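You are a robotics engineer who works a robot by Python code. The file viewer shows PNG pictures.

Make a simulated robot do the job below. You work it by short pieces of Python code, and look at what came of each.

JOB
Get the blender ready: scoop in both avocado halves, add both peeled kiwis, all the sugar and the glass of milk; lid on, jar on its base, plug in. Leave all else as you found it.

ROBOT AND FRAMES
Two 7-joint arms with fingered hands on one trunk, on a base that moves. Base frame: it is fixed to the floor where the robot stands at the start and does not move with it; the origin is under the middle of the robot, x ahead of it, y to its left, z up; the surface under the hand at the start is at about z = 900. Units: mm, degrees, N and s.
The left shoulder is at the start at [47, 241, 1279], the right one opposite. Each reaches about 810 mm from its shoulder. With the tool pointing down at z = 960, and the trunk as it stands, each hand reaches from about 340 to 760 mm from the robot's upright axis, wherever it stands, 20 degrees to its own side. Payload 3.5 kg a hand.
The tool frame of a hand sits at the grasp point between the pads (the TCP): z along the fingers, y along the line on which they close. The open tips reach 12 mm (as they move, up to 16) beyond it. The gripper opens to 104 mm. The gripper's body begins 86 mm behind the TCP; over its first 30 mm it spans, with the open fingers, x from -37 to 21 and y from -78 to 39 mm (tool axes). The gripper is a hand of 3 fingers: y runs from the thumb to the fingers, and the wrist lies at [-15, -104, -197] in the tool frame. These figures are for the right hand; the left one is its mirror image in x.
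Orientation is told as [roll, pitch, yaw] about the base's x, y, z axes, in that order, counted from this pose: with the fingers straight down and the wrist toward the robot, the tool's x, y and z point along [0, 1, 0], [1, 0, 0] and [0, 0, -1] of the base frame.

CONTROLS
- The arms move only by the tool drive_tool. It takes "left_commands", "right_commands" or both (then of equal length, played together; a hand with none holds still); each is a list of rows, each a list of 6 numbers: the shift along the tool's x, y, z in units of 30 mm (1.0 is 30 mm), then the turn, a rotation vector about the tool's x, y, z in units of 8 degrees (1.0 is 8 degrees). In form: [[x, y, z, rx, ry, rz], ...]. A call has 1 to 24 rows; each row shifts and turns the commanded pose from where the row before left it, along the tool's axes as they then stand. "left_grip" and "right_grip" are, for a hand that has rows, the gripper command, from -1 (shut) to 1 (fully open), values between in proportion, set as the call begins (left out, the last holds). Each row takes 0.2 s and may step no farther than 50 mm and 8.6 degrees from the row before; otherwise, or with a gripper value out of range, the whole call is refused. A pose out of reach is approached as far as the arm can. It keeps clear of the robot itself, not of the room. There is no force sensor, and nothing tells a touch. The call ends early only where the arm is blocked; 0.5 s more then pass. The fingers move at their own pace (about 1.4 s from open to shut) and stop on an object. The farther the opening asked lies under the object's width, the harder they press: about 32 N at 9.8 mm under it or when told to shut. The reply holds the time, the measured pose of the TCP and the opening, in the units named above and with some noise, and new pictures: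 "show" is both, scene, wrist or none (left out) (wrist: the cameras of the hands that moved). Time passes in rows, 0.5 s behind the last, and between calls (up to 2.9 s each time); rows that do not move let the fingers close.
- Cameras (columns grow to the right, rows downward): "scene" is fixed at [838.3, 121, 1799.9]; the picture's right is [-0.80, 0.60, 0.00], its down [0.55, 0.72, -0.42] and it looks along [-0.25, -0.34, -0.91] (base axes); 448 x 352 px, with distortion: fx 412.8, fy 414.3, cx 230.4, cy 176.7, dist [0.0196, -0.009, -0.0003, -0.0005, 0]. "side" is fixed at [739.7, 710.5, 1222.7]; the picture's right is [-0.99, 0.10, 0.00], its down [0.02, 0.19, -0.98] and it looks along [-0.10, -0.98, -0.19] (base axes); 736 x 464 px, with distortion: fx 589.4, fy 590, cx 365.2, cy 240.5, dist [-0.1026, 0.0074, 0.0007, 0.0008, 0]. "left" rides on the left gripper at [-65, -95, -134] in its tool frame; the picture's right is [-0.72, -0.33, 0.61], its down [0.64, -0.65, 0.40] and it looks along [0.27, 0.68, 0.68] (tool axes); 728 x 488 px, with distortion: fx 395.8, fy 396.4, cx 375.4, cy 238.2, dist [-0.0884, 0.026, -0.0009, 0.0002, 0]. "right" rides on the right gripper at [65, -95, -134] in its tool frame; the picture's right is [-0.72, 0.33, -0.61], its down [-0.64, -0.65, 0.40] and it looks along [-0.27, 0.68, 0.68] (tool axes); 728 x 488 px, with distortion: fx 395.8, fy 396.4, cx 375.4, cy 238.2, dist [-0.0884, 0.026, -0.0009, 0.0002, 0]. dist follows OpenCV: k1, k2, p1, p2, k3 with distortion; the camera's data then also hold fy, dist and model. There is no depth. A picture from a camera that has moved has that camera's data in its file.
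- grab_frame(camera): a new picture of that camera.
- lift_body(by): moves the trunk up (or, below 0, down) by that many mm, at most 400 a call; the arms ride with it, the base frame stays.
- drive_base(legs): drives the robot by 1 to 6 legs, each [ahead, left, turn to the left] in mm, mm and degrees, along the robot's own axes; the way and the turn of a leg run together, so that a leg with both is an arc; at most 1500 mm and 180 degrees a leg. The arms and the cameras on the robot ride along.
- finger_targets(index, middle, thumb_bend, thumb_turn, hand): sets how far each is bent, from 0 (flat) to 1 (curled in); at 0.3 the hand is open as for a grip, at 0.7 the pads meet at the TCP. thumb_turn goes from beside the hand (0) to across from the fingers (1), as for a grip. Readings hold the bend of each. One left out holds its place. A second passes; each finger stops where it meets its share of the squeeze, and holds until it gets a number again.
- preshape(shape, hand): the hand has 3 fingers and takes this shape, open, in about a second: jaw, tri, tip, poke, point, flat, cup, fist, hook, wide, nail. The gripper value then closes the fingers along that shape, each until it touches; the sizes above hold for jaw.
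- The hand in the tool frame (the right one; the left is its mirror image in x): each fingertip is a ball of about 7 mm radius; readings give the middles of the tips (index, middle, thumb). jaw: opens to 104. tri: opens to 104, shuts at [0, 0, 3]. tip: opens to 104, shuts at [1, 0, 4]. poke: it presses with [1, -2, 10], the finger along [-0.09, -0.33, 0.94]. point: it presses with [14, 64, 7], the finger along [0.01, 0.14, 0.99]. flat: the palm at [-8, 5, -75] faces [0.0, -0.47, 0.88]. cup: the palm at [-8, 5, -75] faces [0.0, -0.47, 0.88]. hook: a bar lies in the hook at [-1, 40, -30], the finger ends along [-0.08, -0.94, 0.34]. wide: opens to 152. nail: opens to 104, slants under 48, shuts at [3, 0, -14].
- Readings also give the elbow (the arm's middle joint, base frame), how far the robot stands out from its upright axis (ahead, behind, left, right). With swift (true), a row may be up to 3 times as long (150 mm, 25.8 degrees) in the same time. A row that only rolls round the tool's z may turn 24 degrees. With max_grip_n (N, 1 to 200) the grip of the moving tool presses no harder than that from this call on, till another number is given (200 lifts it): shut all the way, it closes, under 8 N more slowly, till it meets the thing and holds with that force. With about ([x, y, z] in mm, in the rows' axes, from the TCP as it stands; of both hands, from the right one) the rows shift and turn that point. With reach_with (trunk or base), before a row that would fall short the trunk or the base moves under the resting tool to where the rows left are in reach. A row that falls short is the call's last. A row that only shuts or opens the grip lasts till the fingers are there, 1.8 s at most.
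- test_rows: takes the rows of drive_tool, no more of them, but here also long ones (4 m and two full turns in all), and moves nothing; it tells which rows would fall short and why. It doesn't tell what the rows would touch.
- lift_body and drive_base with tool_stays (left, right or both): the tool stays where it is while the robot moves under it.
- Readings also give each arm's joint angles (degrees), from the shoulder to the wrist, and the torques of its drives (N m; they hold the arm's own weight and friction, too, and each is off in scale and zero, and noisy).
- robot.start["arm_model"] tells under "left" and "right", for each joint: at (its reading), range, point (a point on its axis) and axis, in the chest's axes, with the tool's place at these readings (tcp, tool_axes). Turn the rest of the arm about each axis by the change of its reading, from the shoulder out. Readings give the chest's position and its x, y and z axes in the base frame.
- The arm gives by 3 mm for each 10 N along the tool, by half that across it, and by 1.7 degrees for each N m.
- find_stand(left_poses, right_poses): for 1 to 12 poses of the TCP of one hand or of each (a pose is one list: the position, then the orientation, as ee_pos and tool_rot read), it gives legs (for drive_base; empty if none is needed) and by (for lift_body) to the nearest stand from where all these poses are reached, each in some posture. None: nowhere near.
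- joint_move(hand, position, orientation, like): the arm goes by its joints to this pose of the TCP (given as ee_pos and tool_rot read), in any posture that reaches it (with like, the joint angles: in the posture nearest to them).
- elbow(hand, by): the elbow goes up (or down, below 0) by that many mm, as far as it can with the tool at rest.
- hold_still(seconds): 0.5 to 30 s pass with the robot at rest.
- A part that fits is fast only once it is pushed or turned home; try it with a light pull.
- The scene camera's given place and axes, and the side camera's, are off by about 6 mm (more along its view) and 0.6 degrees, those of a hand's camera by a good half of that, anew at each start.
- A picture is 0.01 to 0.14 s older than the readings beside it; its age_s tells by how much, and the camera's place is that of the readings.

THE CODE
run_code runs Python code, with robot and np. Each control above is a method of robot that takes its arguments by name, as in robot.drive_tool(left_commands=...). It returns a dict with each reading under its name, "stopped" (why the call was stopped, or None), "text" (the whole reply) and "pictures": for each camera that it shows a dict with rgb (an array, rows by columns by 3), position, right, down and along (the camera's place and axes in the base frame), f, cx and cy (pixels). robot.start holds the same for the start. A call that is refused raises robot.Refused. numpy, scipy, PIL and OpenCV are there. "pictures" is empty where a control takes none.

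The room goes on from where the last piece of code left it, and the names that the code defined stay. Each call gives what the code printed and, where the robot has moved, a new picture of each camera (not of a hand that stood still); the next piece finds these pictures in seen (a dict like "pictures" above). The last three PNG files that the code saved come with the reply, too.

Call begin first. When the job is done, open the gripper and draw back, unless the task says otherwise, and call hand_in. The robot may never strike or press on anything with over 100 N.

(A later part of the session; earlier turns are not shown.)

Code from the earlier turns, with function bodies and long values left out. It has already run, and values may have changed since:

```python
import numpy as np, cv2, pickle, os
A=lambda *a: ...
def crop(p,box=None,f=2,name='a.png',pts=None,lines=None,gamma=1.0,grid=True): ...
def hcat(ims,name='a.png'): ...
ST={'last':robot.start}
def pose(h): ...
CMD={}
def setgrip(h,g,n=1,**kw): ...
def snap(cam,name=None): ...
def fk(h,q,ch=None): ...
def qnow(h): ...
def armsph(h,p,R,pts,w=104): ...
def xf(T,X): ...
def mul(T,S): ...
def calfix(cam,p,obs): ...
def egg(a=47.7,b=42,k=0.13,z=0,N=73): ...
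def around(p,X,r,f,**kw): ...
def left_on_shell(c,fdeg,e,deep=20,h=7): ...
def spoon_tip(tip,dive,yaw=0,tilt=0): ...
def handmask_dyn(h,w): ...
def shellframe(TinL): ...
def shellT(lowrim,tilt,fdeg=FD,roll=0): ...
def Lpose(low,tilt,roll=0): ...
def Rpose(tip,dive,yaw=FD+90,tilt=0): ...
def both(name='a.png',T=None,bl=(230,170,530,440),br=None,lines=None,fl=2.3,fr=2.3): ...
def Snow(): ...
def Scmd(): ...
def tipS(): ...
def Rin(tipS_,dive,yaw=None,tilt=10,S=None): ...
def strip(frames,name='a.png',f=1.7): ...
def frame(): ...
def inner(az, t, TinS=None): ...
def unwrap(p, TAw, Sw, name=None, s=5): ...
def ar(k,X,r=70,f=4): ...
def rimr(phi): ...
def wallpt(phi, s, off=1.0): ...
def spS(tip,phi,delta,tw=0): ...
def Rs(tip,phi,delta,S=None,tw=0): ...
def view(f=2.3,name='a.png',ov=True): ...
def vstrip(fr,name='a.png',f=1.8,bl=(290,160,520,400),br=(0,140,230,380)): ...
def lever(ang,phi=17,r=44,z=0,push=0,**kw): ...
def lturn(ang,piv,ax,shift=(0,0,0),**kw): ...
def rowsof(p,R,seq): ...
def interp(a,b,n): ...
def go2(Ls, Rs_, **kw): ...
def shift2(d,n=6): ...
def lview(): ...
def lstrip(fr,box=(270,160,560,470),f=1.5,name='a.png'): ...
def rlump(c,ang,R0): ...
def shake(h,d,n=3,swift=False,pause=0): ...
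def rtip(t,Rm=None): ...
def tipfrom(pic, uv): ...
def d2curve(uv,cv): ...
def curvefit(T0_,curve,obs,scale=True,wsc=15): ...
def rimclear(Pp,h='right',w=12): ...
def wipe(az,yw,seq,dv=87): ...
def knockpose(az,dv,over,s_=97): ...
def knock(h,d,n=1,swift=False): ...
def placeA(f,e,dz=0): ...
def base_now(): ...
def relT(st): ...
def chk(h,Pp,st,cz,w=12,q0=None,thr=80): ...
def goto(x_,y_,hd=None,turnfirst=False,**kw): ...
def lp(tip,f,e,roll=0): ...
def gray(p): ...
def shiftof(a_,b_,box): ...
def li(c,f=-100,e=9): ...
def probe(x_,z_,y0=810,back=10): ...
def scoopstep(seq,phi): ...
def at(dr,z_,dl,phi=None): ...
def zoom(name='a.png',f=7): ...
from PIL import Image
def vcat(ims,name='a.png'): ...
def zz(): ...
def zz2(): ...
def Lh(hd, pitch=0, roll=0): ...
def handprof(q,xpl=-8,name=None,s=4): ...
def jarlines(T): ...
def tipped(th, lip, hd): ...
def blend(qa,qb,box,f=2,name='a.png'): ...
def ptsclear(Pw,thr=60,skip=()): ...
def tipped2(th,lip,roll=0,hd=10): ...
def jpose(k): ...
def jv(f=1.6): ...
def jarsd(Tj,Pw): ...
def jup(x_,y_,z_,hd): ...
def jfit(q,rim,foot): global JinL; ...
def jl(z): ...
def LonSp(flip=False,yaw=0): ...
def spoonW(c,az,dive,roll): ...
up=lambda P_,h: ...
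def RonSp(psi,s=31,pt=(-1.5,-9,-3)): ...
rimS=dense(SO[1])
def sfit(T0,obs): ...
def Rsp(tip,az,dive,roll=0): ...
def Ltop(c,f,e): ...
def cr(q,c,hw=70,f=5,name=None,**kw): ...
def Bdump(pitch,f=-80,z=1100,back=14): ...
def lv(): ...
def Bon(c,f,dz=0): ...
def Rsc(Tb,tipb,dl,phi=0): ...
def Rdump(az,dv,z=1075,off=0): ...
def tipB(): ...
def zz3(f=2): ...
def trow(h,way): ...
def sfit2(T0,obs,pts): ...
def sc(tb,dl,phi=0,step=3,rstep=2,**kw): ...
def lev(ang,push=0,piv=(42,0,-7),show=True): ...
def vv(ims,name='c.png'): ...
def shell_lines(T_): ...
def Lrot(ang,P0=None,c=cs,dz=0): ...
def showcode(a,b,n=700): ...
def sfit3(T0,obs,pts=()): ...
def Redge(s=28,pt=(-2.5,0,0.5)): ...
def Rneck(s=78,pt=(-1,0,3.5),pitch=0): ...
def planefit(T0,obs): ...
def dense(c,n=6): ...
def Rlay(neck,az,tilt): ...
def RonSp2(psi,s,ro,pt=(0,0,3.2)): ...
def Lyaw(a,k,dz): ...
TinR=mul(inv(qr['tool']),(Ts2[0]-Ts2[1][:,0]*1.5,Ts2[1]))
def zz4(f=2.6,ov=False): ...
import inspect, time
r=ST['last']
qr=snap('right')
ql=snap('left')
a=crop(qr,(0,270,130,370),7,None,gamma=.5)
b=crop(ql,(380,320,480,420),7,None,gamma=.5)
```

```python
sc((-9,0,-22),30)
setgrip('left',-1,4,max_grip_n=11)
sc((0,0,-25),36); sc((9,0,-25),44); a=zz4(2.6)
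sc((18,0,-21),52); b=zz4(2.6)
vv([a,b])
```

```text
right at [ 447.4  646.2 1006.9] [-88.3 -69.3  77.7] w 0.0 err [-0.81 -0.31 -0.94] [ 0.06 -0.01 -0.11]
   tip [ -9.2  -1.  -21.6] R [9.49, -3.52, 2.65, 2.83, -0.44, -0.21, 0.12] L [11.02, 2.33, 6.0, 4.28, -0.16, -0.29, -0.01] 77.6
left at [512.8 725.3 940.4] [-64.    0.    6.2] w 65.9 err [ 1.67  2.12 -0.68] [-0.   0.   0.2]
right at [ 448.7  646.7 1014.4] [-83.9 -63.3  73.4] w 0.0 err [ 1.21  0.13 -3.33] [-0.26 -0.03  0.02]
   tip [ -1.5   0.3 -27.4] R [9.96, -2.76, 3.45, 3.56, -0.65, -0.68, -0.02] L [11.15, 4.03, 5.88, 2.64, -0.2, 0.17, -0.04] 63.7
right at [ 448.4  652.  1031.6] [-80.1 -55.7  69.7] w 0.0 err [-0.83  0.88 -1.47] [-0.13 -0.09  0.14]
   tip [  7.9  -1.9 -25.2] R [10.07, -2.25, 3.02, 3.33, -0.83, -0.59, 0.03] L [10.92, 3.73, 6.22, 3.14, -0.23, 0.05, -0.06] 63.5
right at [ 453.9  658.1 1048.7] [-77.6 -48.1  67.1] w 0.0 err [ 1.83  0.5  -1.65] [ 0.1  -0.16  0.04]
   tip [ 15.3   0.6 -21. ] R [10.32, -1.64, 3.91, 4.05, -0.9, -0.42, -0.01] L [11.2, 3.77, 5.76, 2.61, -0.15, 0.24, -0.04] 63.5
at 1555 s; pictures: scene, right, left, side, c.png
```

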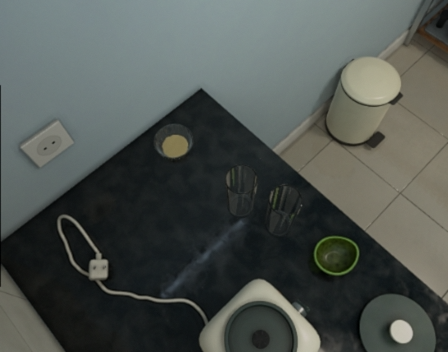

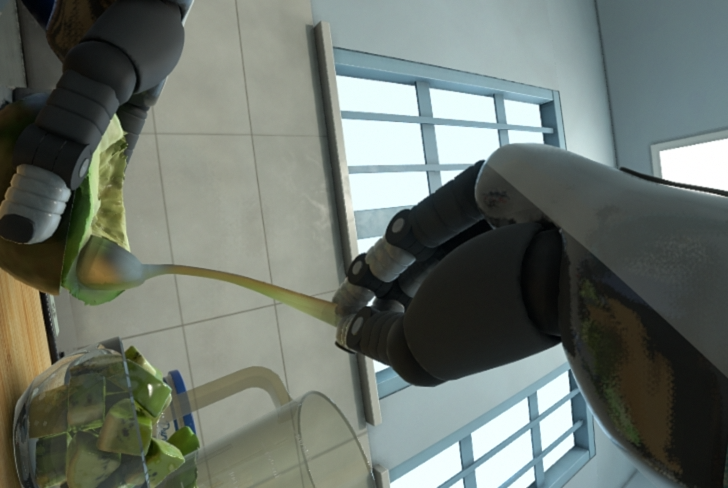

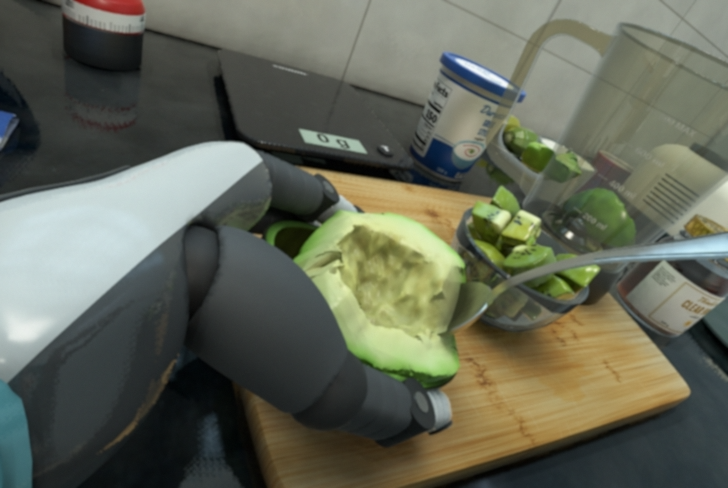

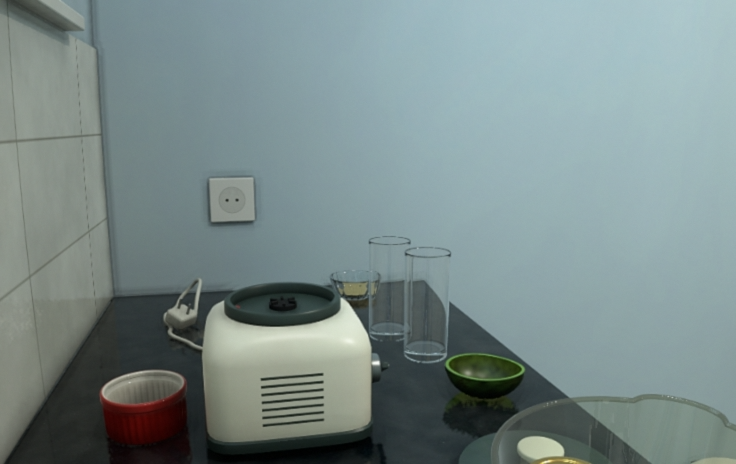

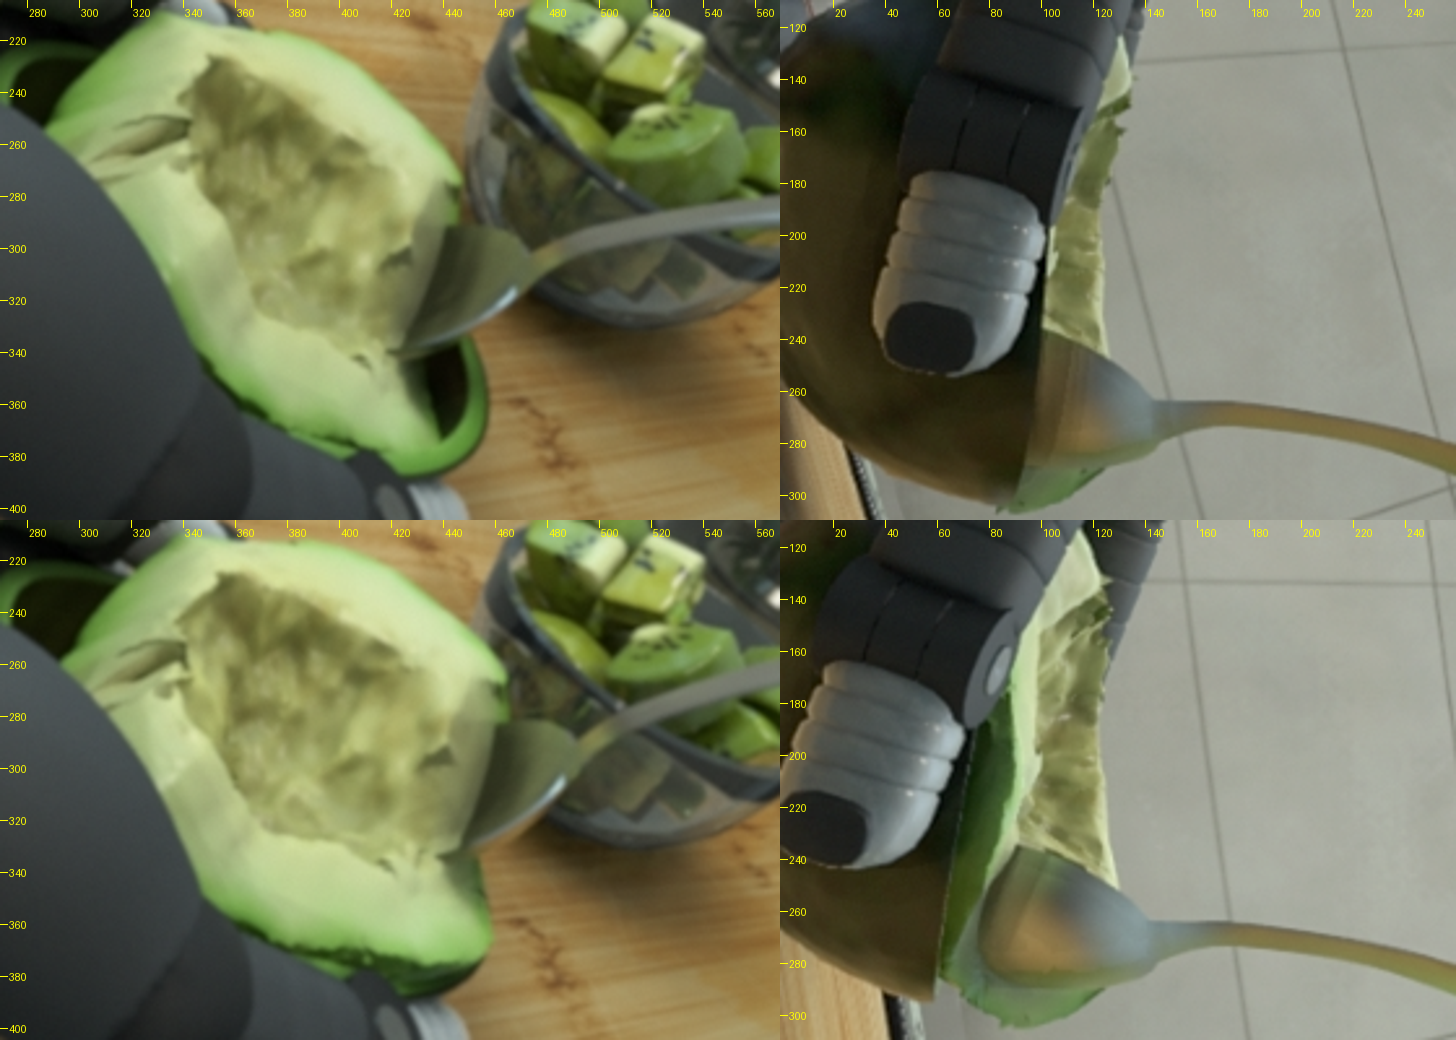

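```python
sc((15,0,-10),42); a=zz4(2.6)
sc((12,0,4),30); b=zz4(2.6)
vv([a,b])
```

```text
right at [ 445.5  645.2 1042.6] [-80.3 -57.6  70. ] w 0.0 err [ 1.43  0.72 -2.41] [-0.07  0.22  0.15]
   tip [ 12.9  -0.5 -11.4] R [9.77, -1.74, 3.57, 3.75, -0.84, -0.61, 0.06] L [11.11, 3.73, 5.54, 2.85, -0.2, 0.14, -0.05] 63.6
right at [ 436.6  631.4 1033.7] [-88.8 -69.2  78.3] w 0.0 err [ 0.02 -0.24 -1.72] [-0.07 -0.16  0.03]
   tip [11.2 -0.4  3.6] R [9.37, -2.78, 3.18, 2.93, -0.8, -0.6, 0.2] L [10.42, 2.97, 6.03, 2.89, -0.27, -0.04, -0.04] 63.1
at 1559 s; pictures: scene, right, side, c.png
```

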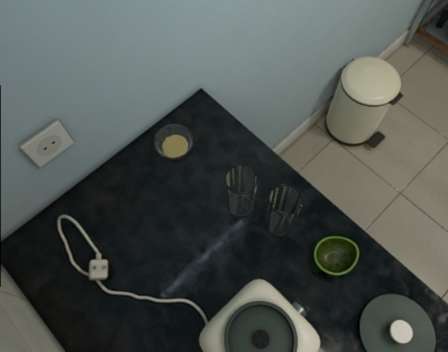

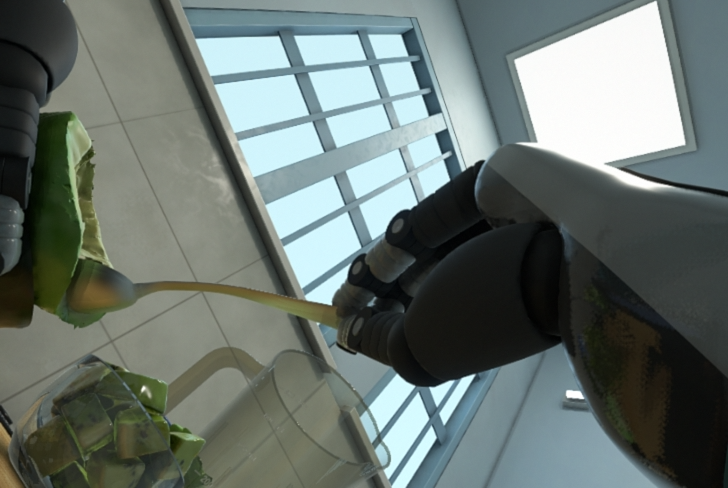

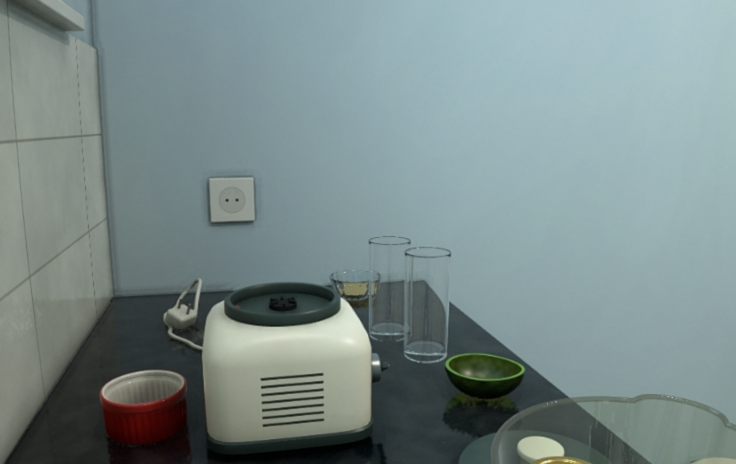

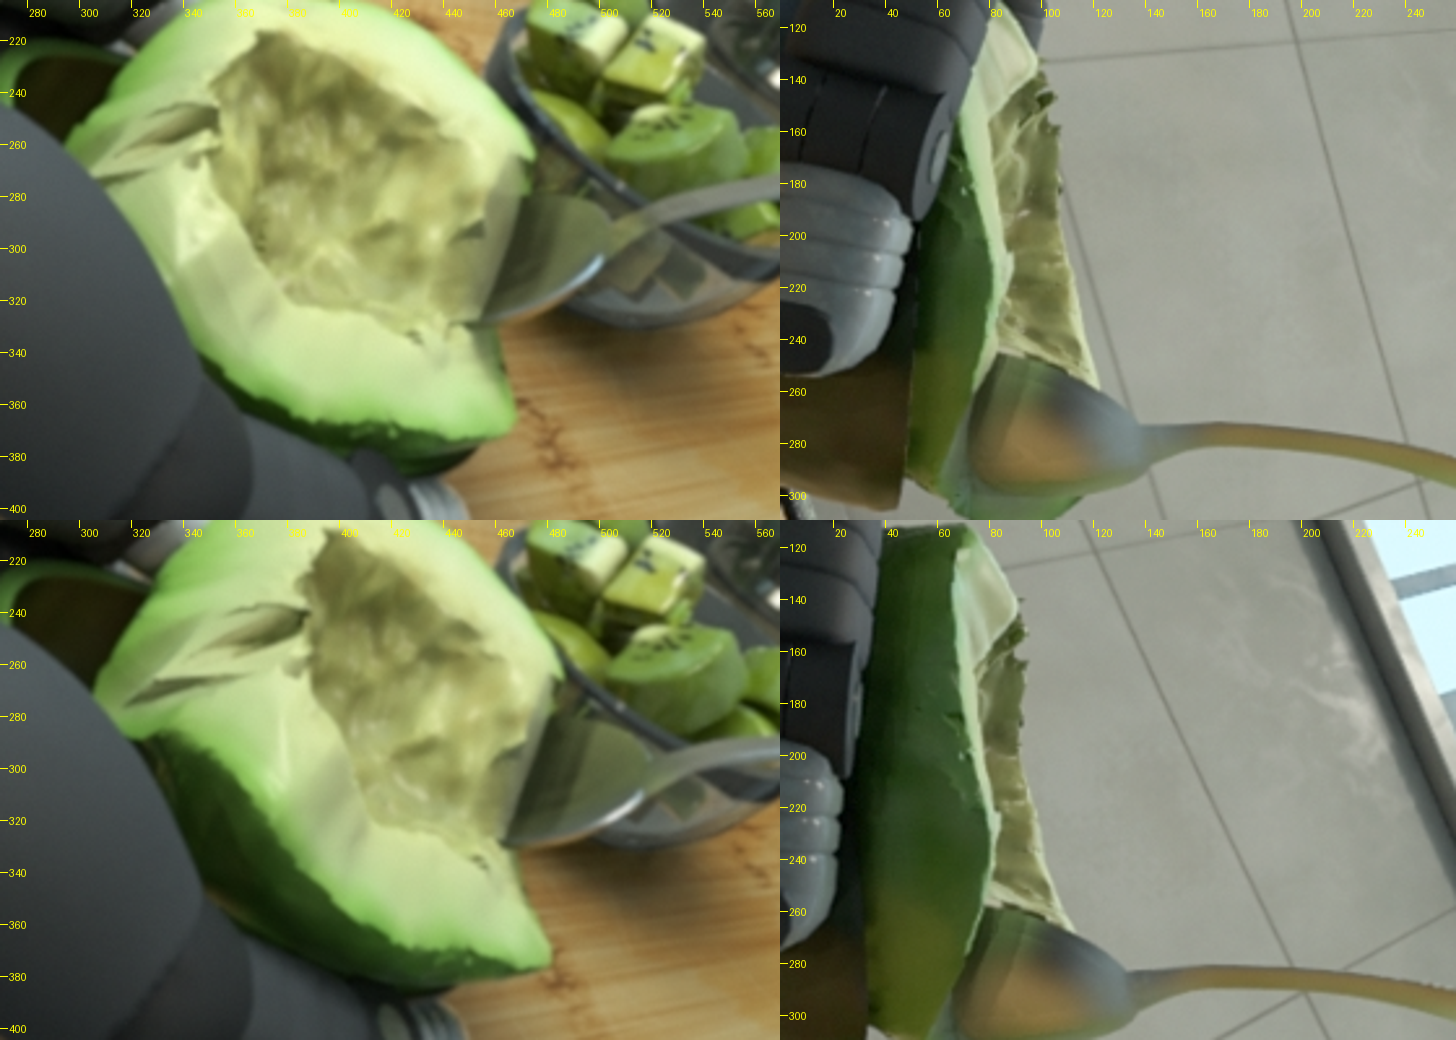

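```python
sc((12,0,18),22); a=zz4(2.6)
sc((12,0,34),15); 
ql=snap('left'); qr=snap('right')
b=hcat([crop(ql,(240,110,600,420),2,None,gamma=.8),crop(qr,(0,100,360,410),2,None,gamma=.7)],'d.png')
vv([a,Image.open('d.png')])
```

```text
right at [ 432.1  622.9 1029.3] [-100.7  -76.6   90.2] w 0.0 err [-0.02 -1.35 -2.56] [ 0.18 -0.07  0.  ]
   tip [12.  -0.1 17.1] R [9.25, -3.31, 3.0, 3.36, -0.84, -0.67, 0.2] L [10.92, 3.34, 5.75, 3.1, -0.19, -0.01, -0.03] 63.1
right at [ 430.7  619.2 1031.1] [-126.   -81.1  115.4] w 0.0 err [ 1.35 -0.68 -0.38] [-0.34 -0.06 -0.12]
   tip [11.2  1.2 34.2] R [9.26, -3.24, 2.58, 3.13, -0.63, -0.53, 0.09] L [10.41, 2.98, 5.7, 3.22, -0.22, -0.02, -0.06] 63.1
at 1561 s; pictures: scene, right, side, d.png, c.png
```

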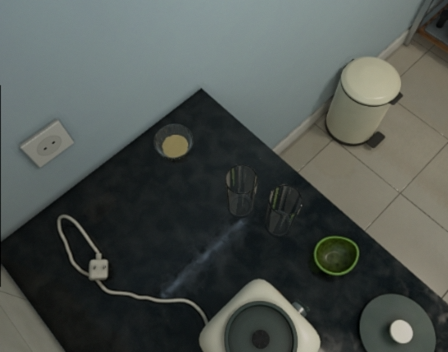

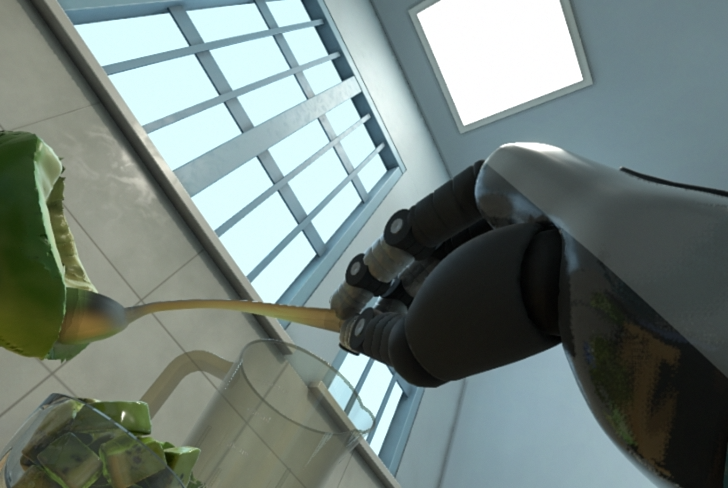

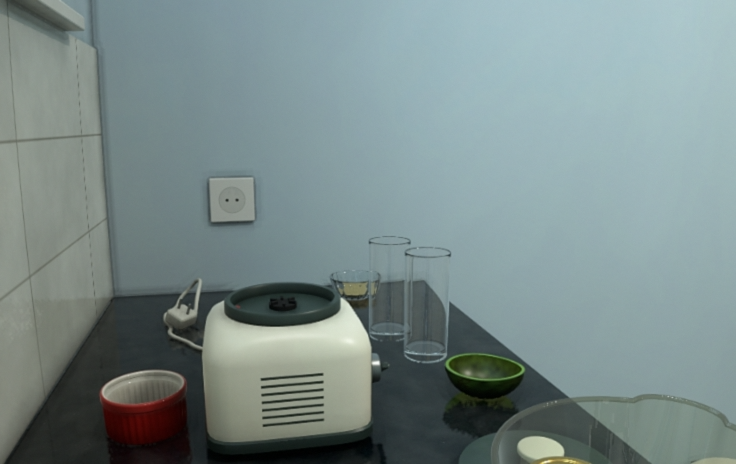

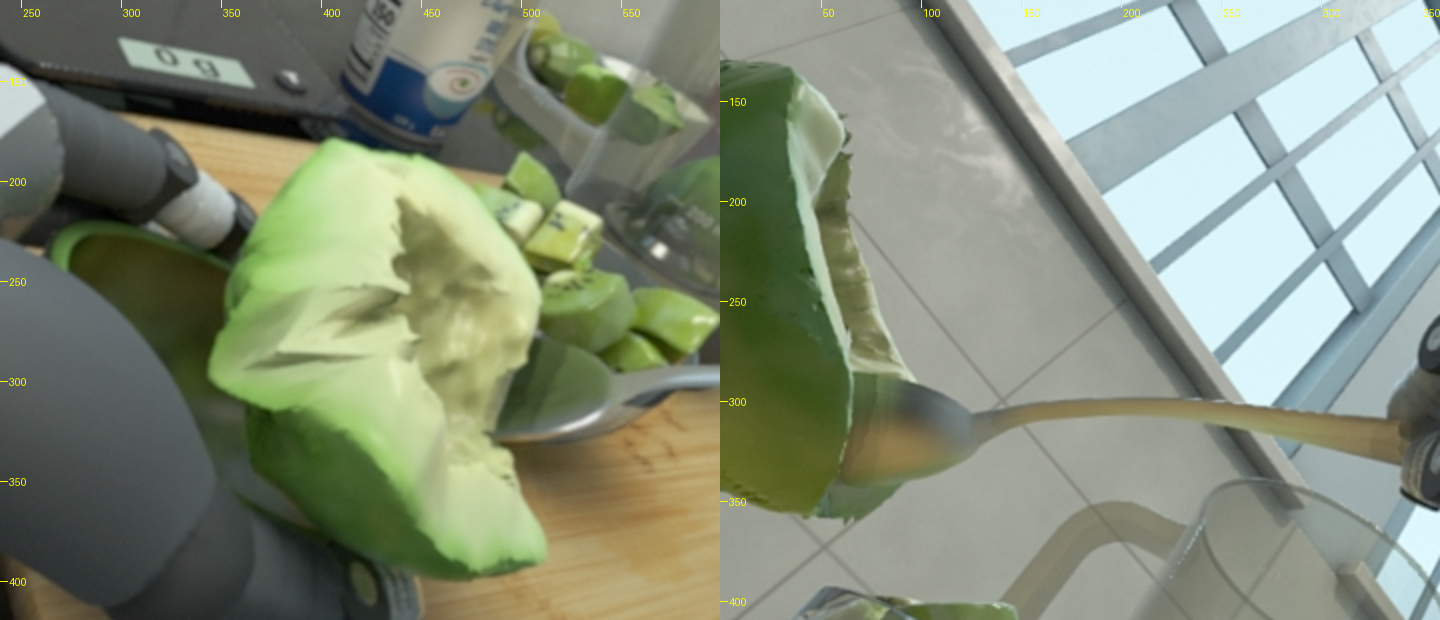

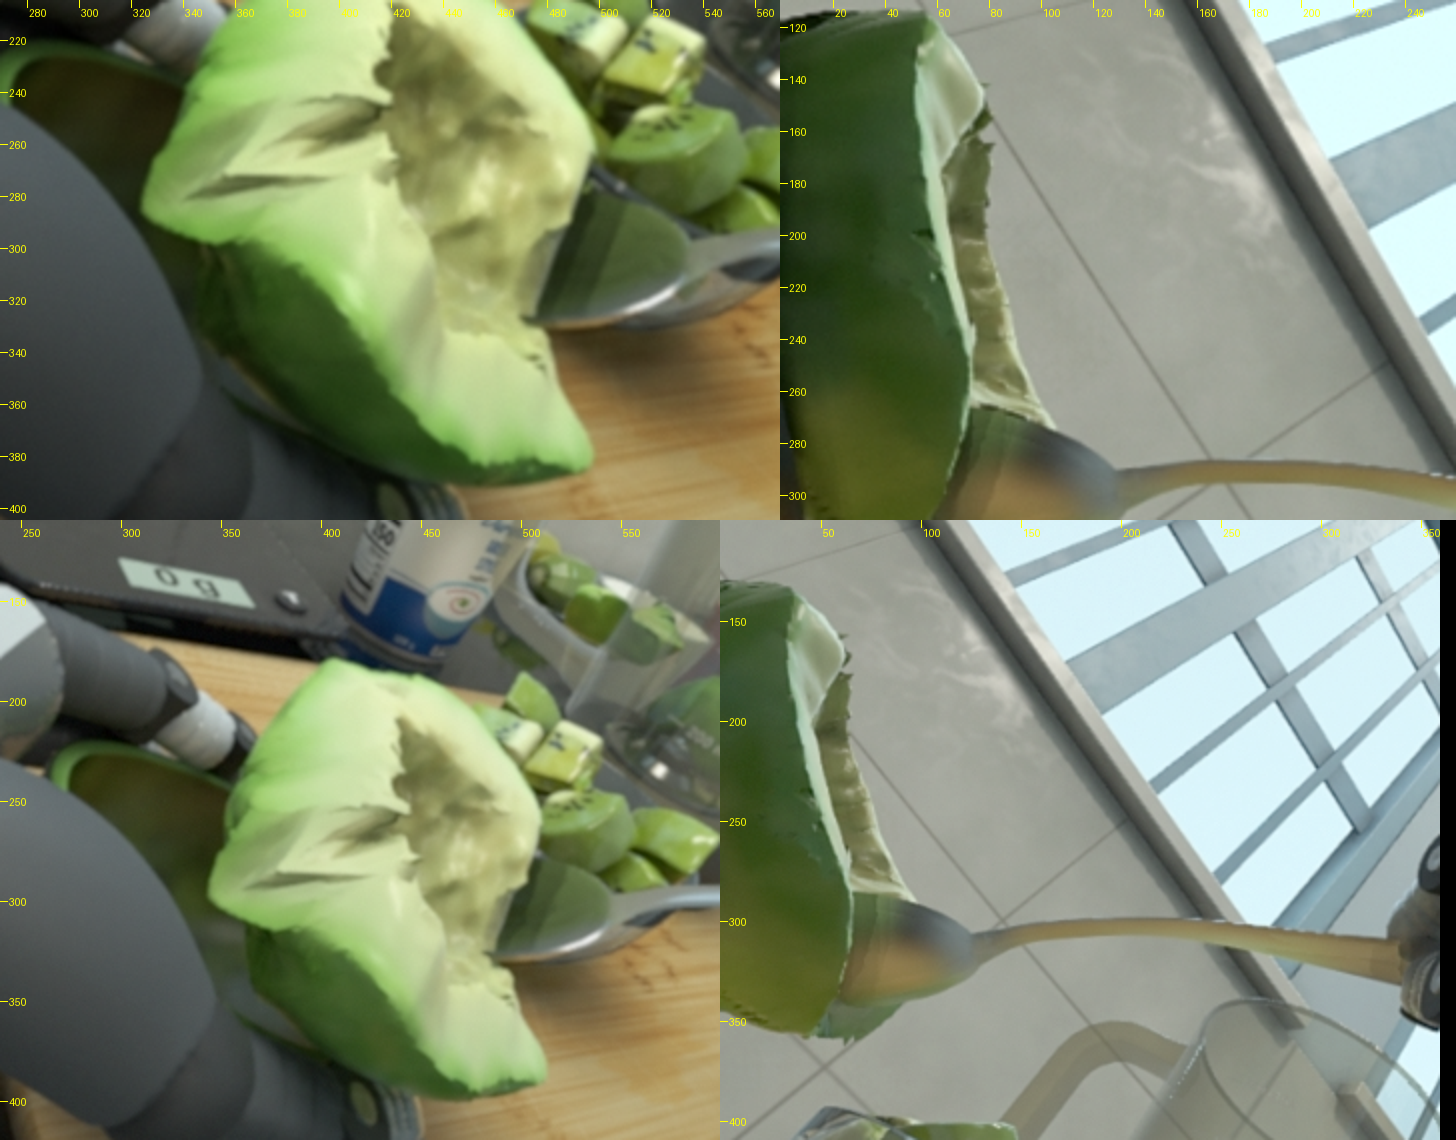

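```python
r=ST['last']; print(r['right_bend'], r['right_fingertips'])
q0=snap('right'); r=robot.hold_still(seconds=1.0); print(r['right_bend'], r['right_fingertips'], r['right_joint torques'], r['left_joint torques'])
ql=snap('left'); qr=snap('right')
a=crop(qr,(100,240,440,400),4,None,gamma=.6); b=crop(q0,(100,240,440,400),4,None,gamma=.6)
vv([b,a]); crop(ql,(240,130,728,480),2.8,'d.png',gamma=.6)
```

```text
[0.71, 0.7, 0.7, 1.0] [[10.8, 1.0, 2.0], [-7.5, 6.2, 4.4], [0.7, -6.9, 1.8]]
[0.71, 0.7, 0.7, 1.0] [[10.7, 1.5, 2.9], [-9.9, 6.3, 4.0], [-1.0, -5.4, 2.1]] [9.25, -2.57, 2.46, 2.91, -0.73, -0.5, 0.15] [10.97, 3.19, 5.66, 3.45, -0.18, -0.02, -0.05]
at 1563 s; pictures: scene, side, c.png, d.png
```

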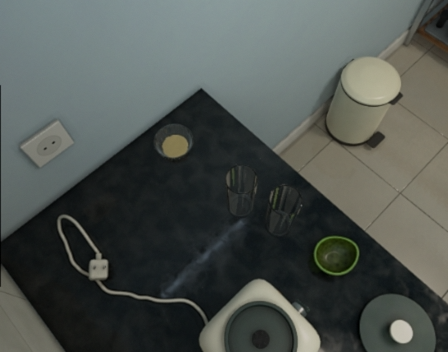

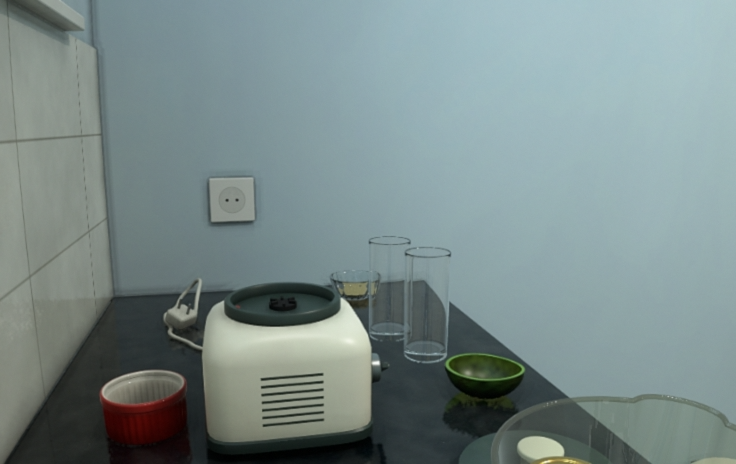

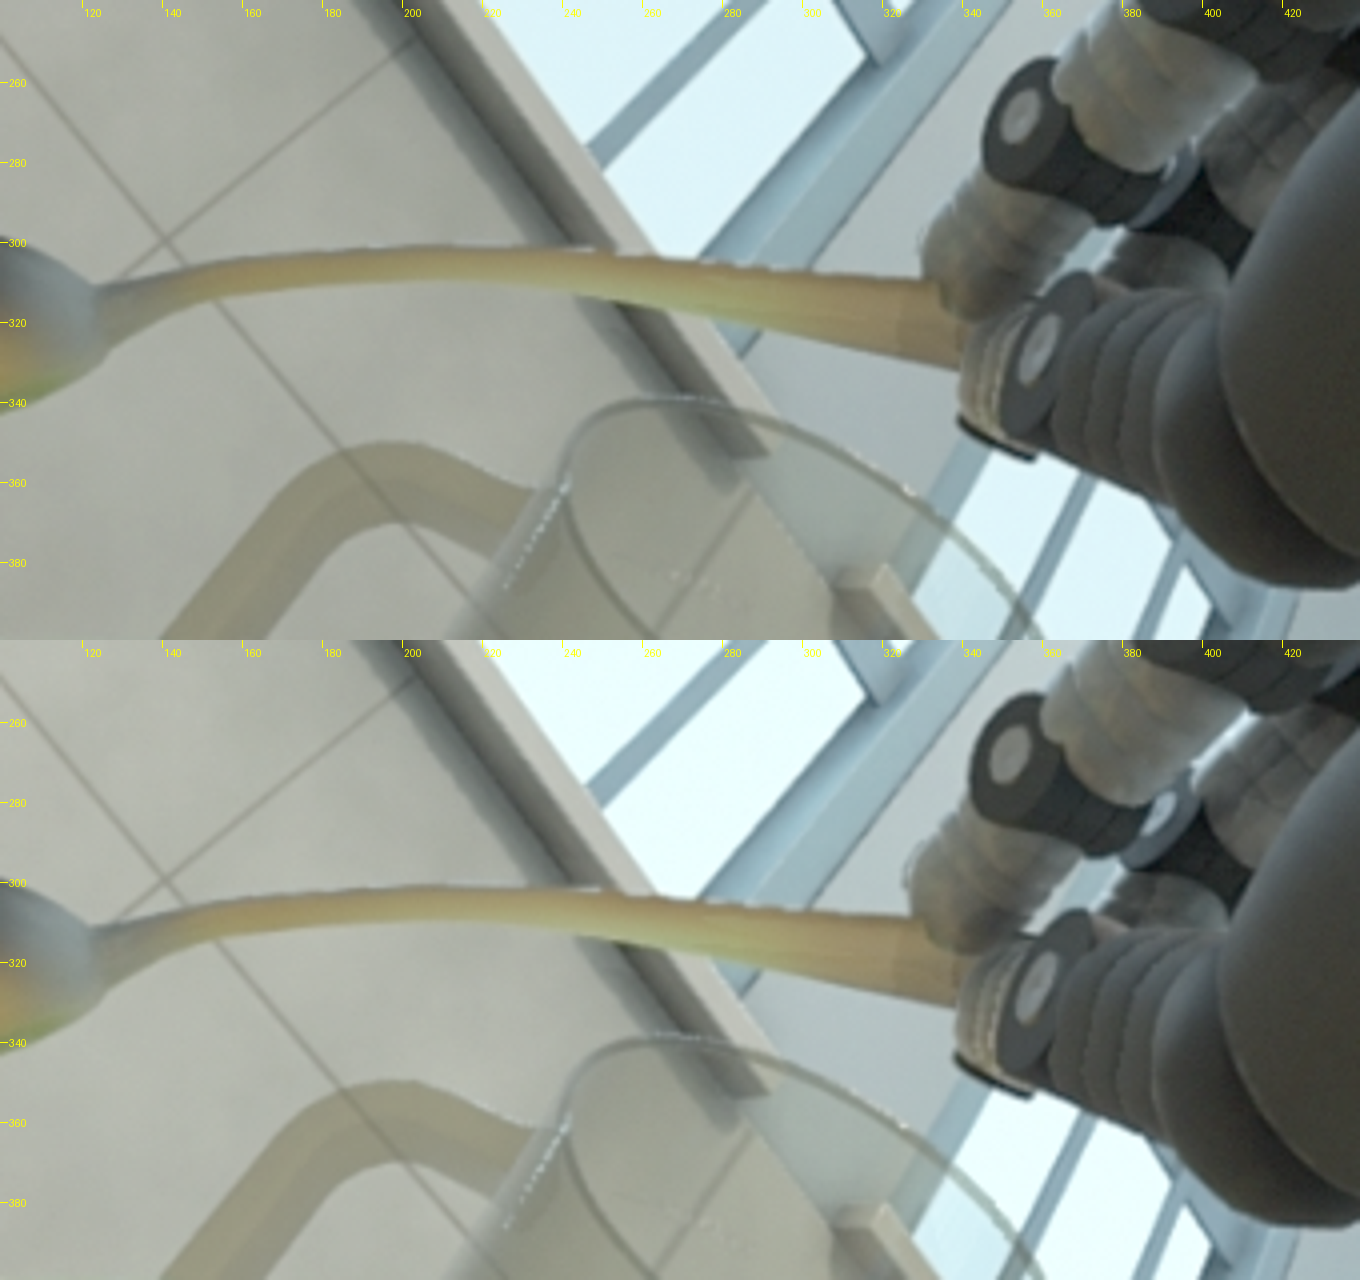

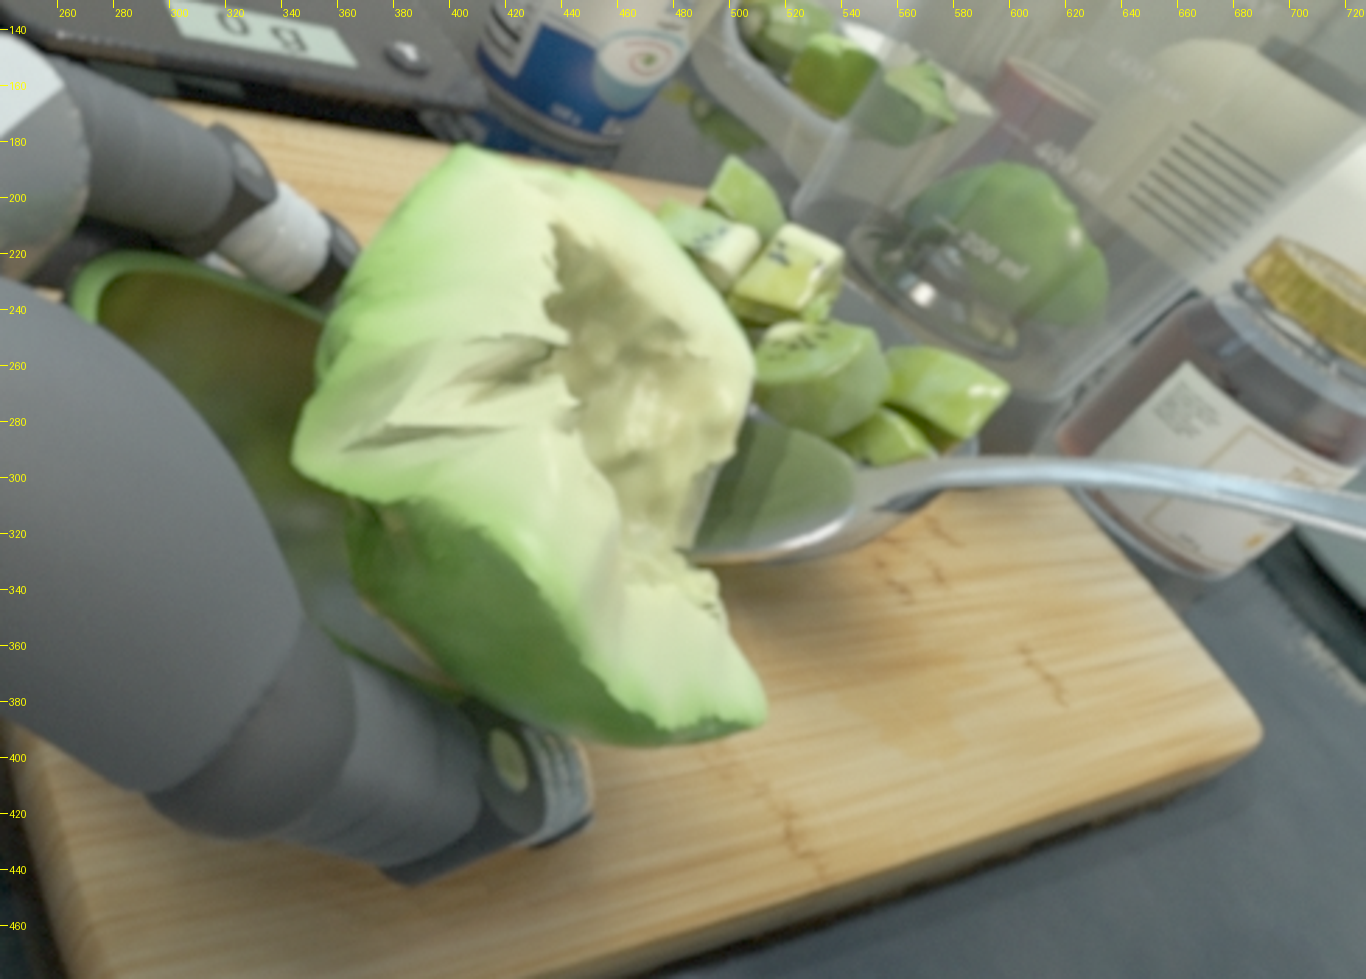

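```python
sc((12,0,43),15)
ql2=snap('left'); qr2=snap('right'); r=ST['last']; print(r['right_bend'], r['right_fingertips'])
a=hcat([crop(ql,(250,140,600,420),2,None,gamma=.6),crop(qr,(0,110,380,390),2,None,gamma=.6)],'d.png'); a=Image.open('d.png').copy()
b=hcat([crop(ql2,(250,140,600,420),2,None,gamma=.6),crop(qr2,(0,110,380,390),2,None,gamma=.6)],'d.png'); b=Image.open('d.png').copy()
import os; os.remove('d.png')
vv([a,b])
```

```text
right at [ 429.2  619.7 1038.7] [-126.8  -81.3  116.3] w 0.0 err [-0.06 -1.11 -1.73] [-0.11 -0.09 -0.01]
   tip [12.1 -0.1 42.4] R [9.96, -2.46, 2.71, 3.4, -0.71, -0.48, 0.13] L [10.87, 3.11, 5.38, 3.37, -0.14, 0.02, -0.04] 63.0
[0.71, 0.7, 0.7, 1.0] [[6.7, 4.1, 3.6], [-9.5, 5.5, 3.5], [0.3, -5.3, 1.8]]
at 1567 s; pictures: scene, right, side, c.png
```

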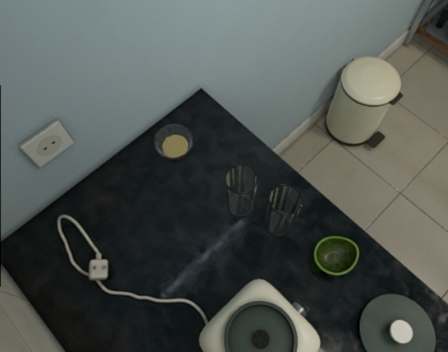

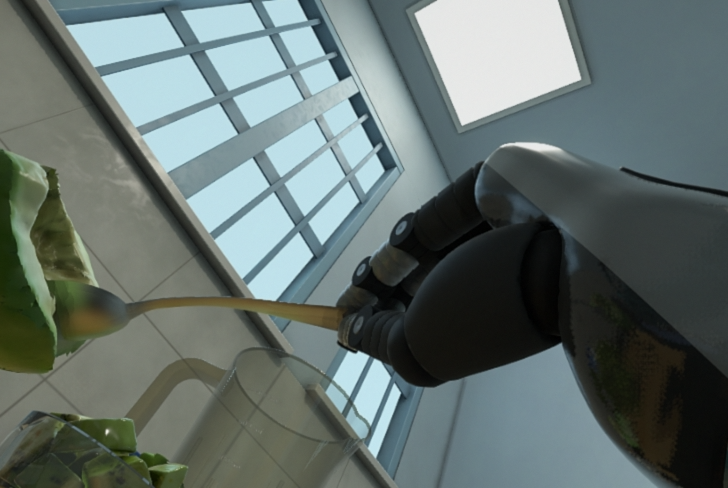

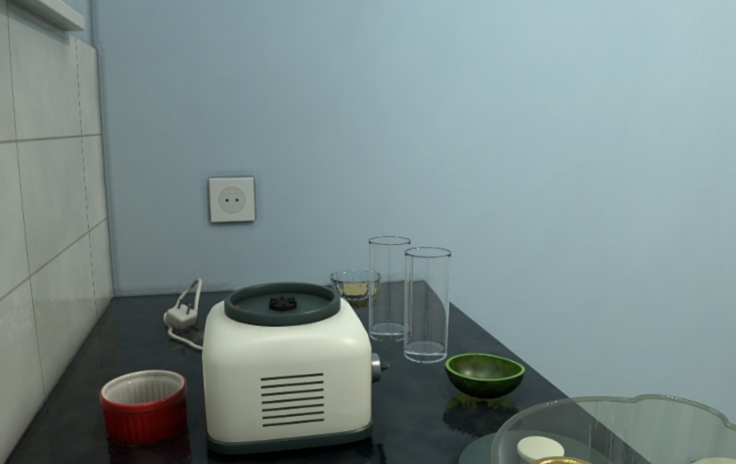

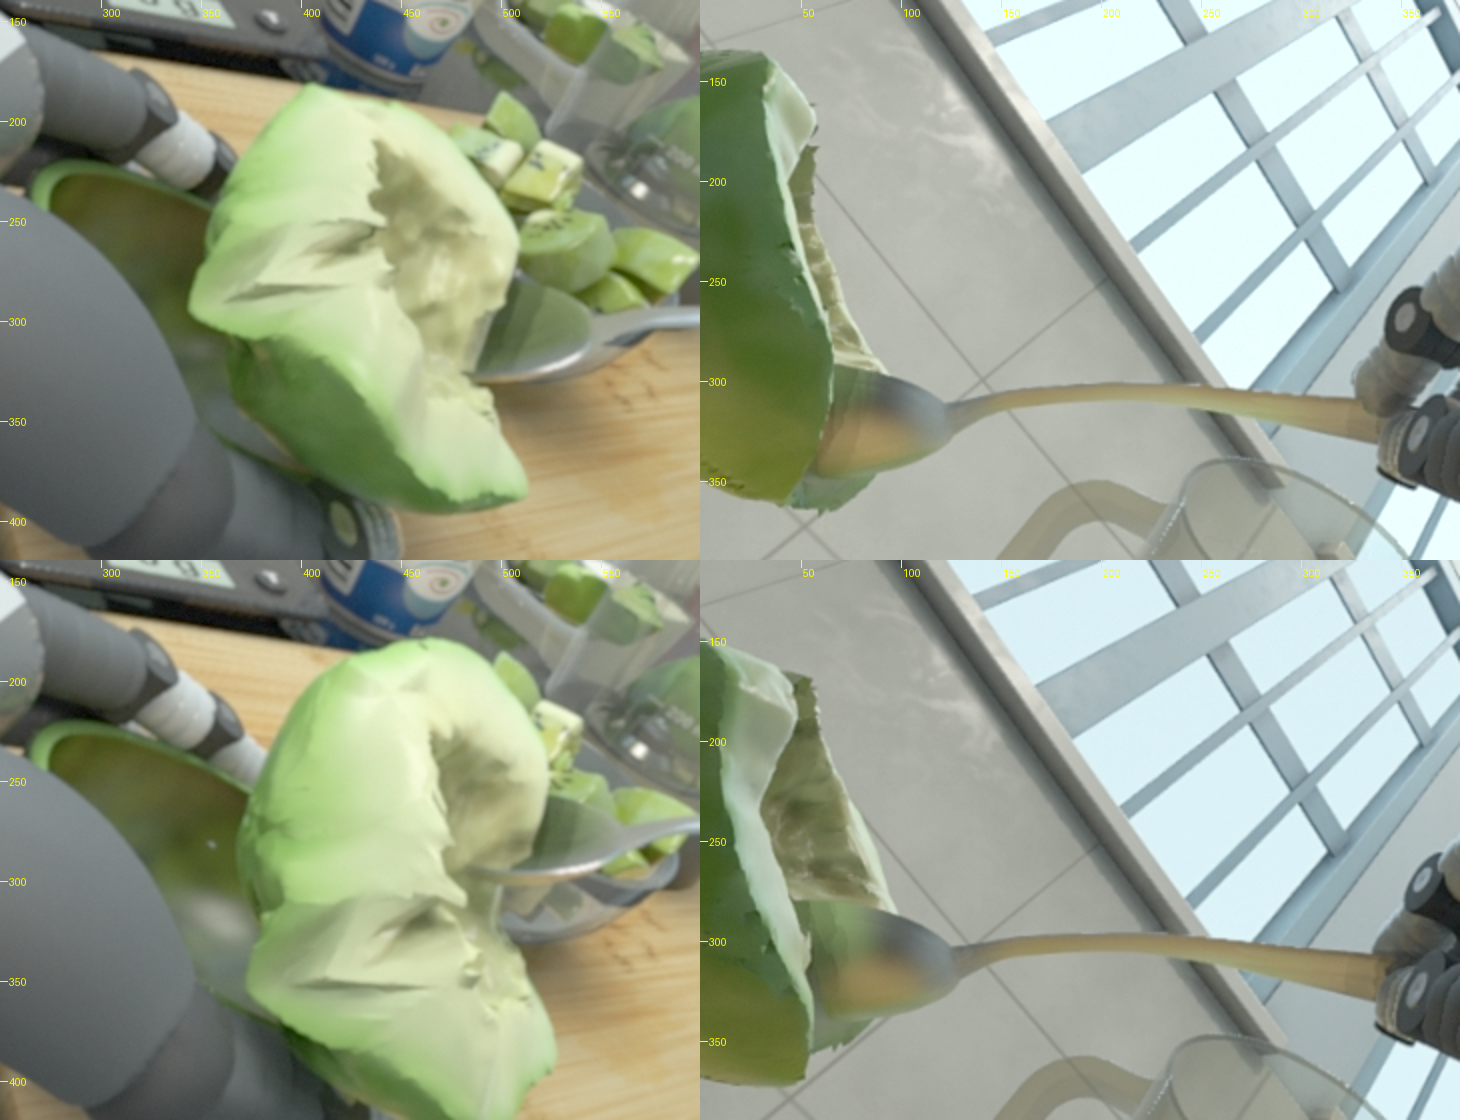

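```python
crop(ql2,(240,130,728,488),2.8,'d.png',gamma=.6); crop(qr2,(0,110,380,440),3,'c.png',gamma=.6)
Ts=mul(qr2['tool'],TinR)
obs=[(ql2,rimS,[(485,299),(500,301),(520,301),(540,296),(553,288),(556,275),(548,263),(535,257)]),(qr2,rimS,[(50,279),(70,279),(90,282),(105,289),(118,299),(126,308)])]
Ts2=sfit3(Ts,obs,[(ql2,(100,0,8),(565,283))][:0]); print(Ts2[0].round(1),Ts2[1].round(2)); print(xf(Ts2,A(168,0,7.7)), xf(Ts2,A(25,0,0)), pose('right')[0])
```

```text
[ 12.3 -12.5 -21.2   2.8 -11.1  12.7] 4.19
[ 441.5  579.6 1013.1] [[ 0.39 -0.91 -0.12]
 [ 0.9   0.35  0.27]
 [-0.2  -0.22  0.95]]
[[506.67 732.22 986.14]] [[ 451.31  601.97 1008.02]] [ 429.2  619.7 1038.7]
at 1567 s; pictures: d.png, c.png
```

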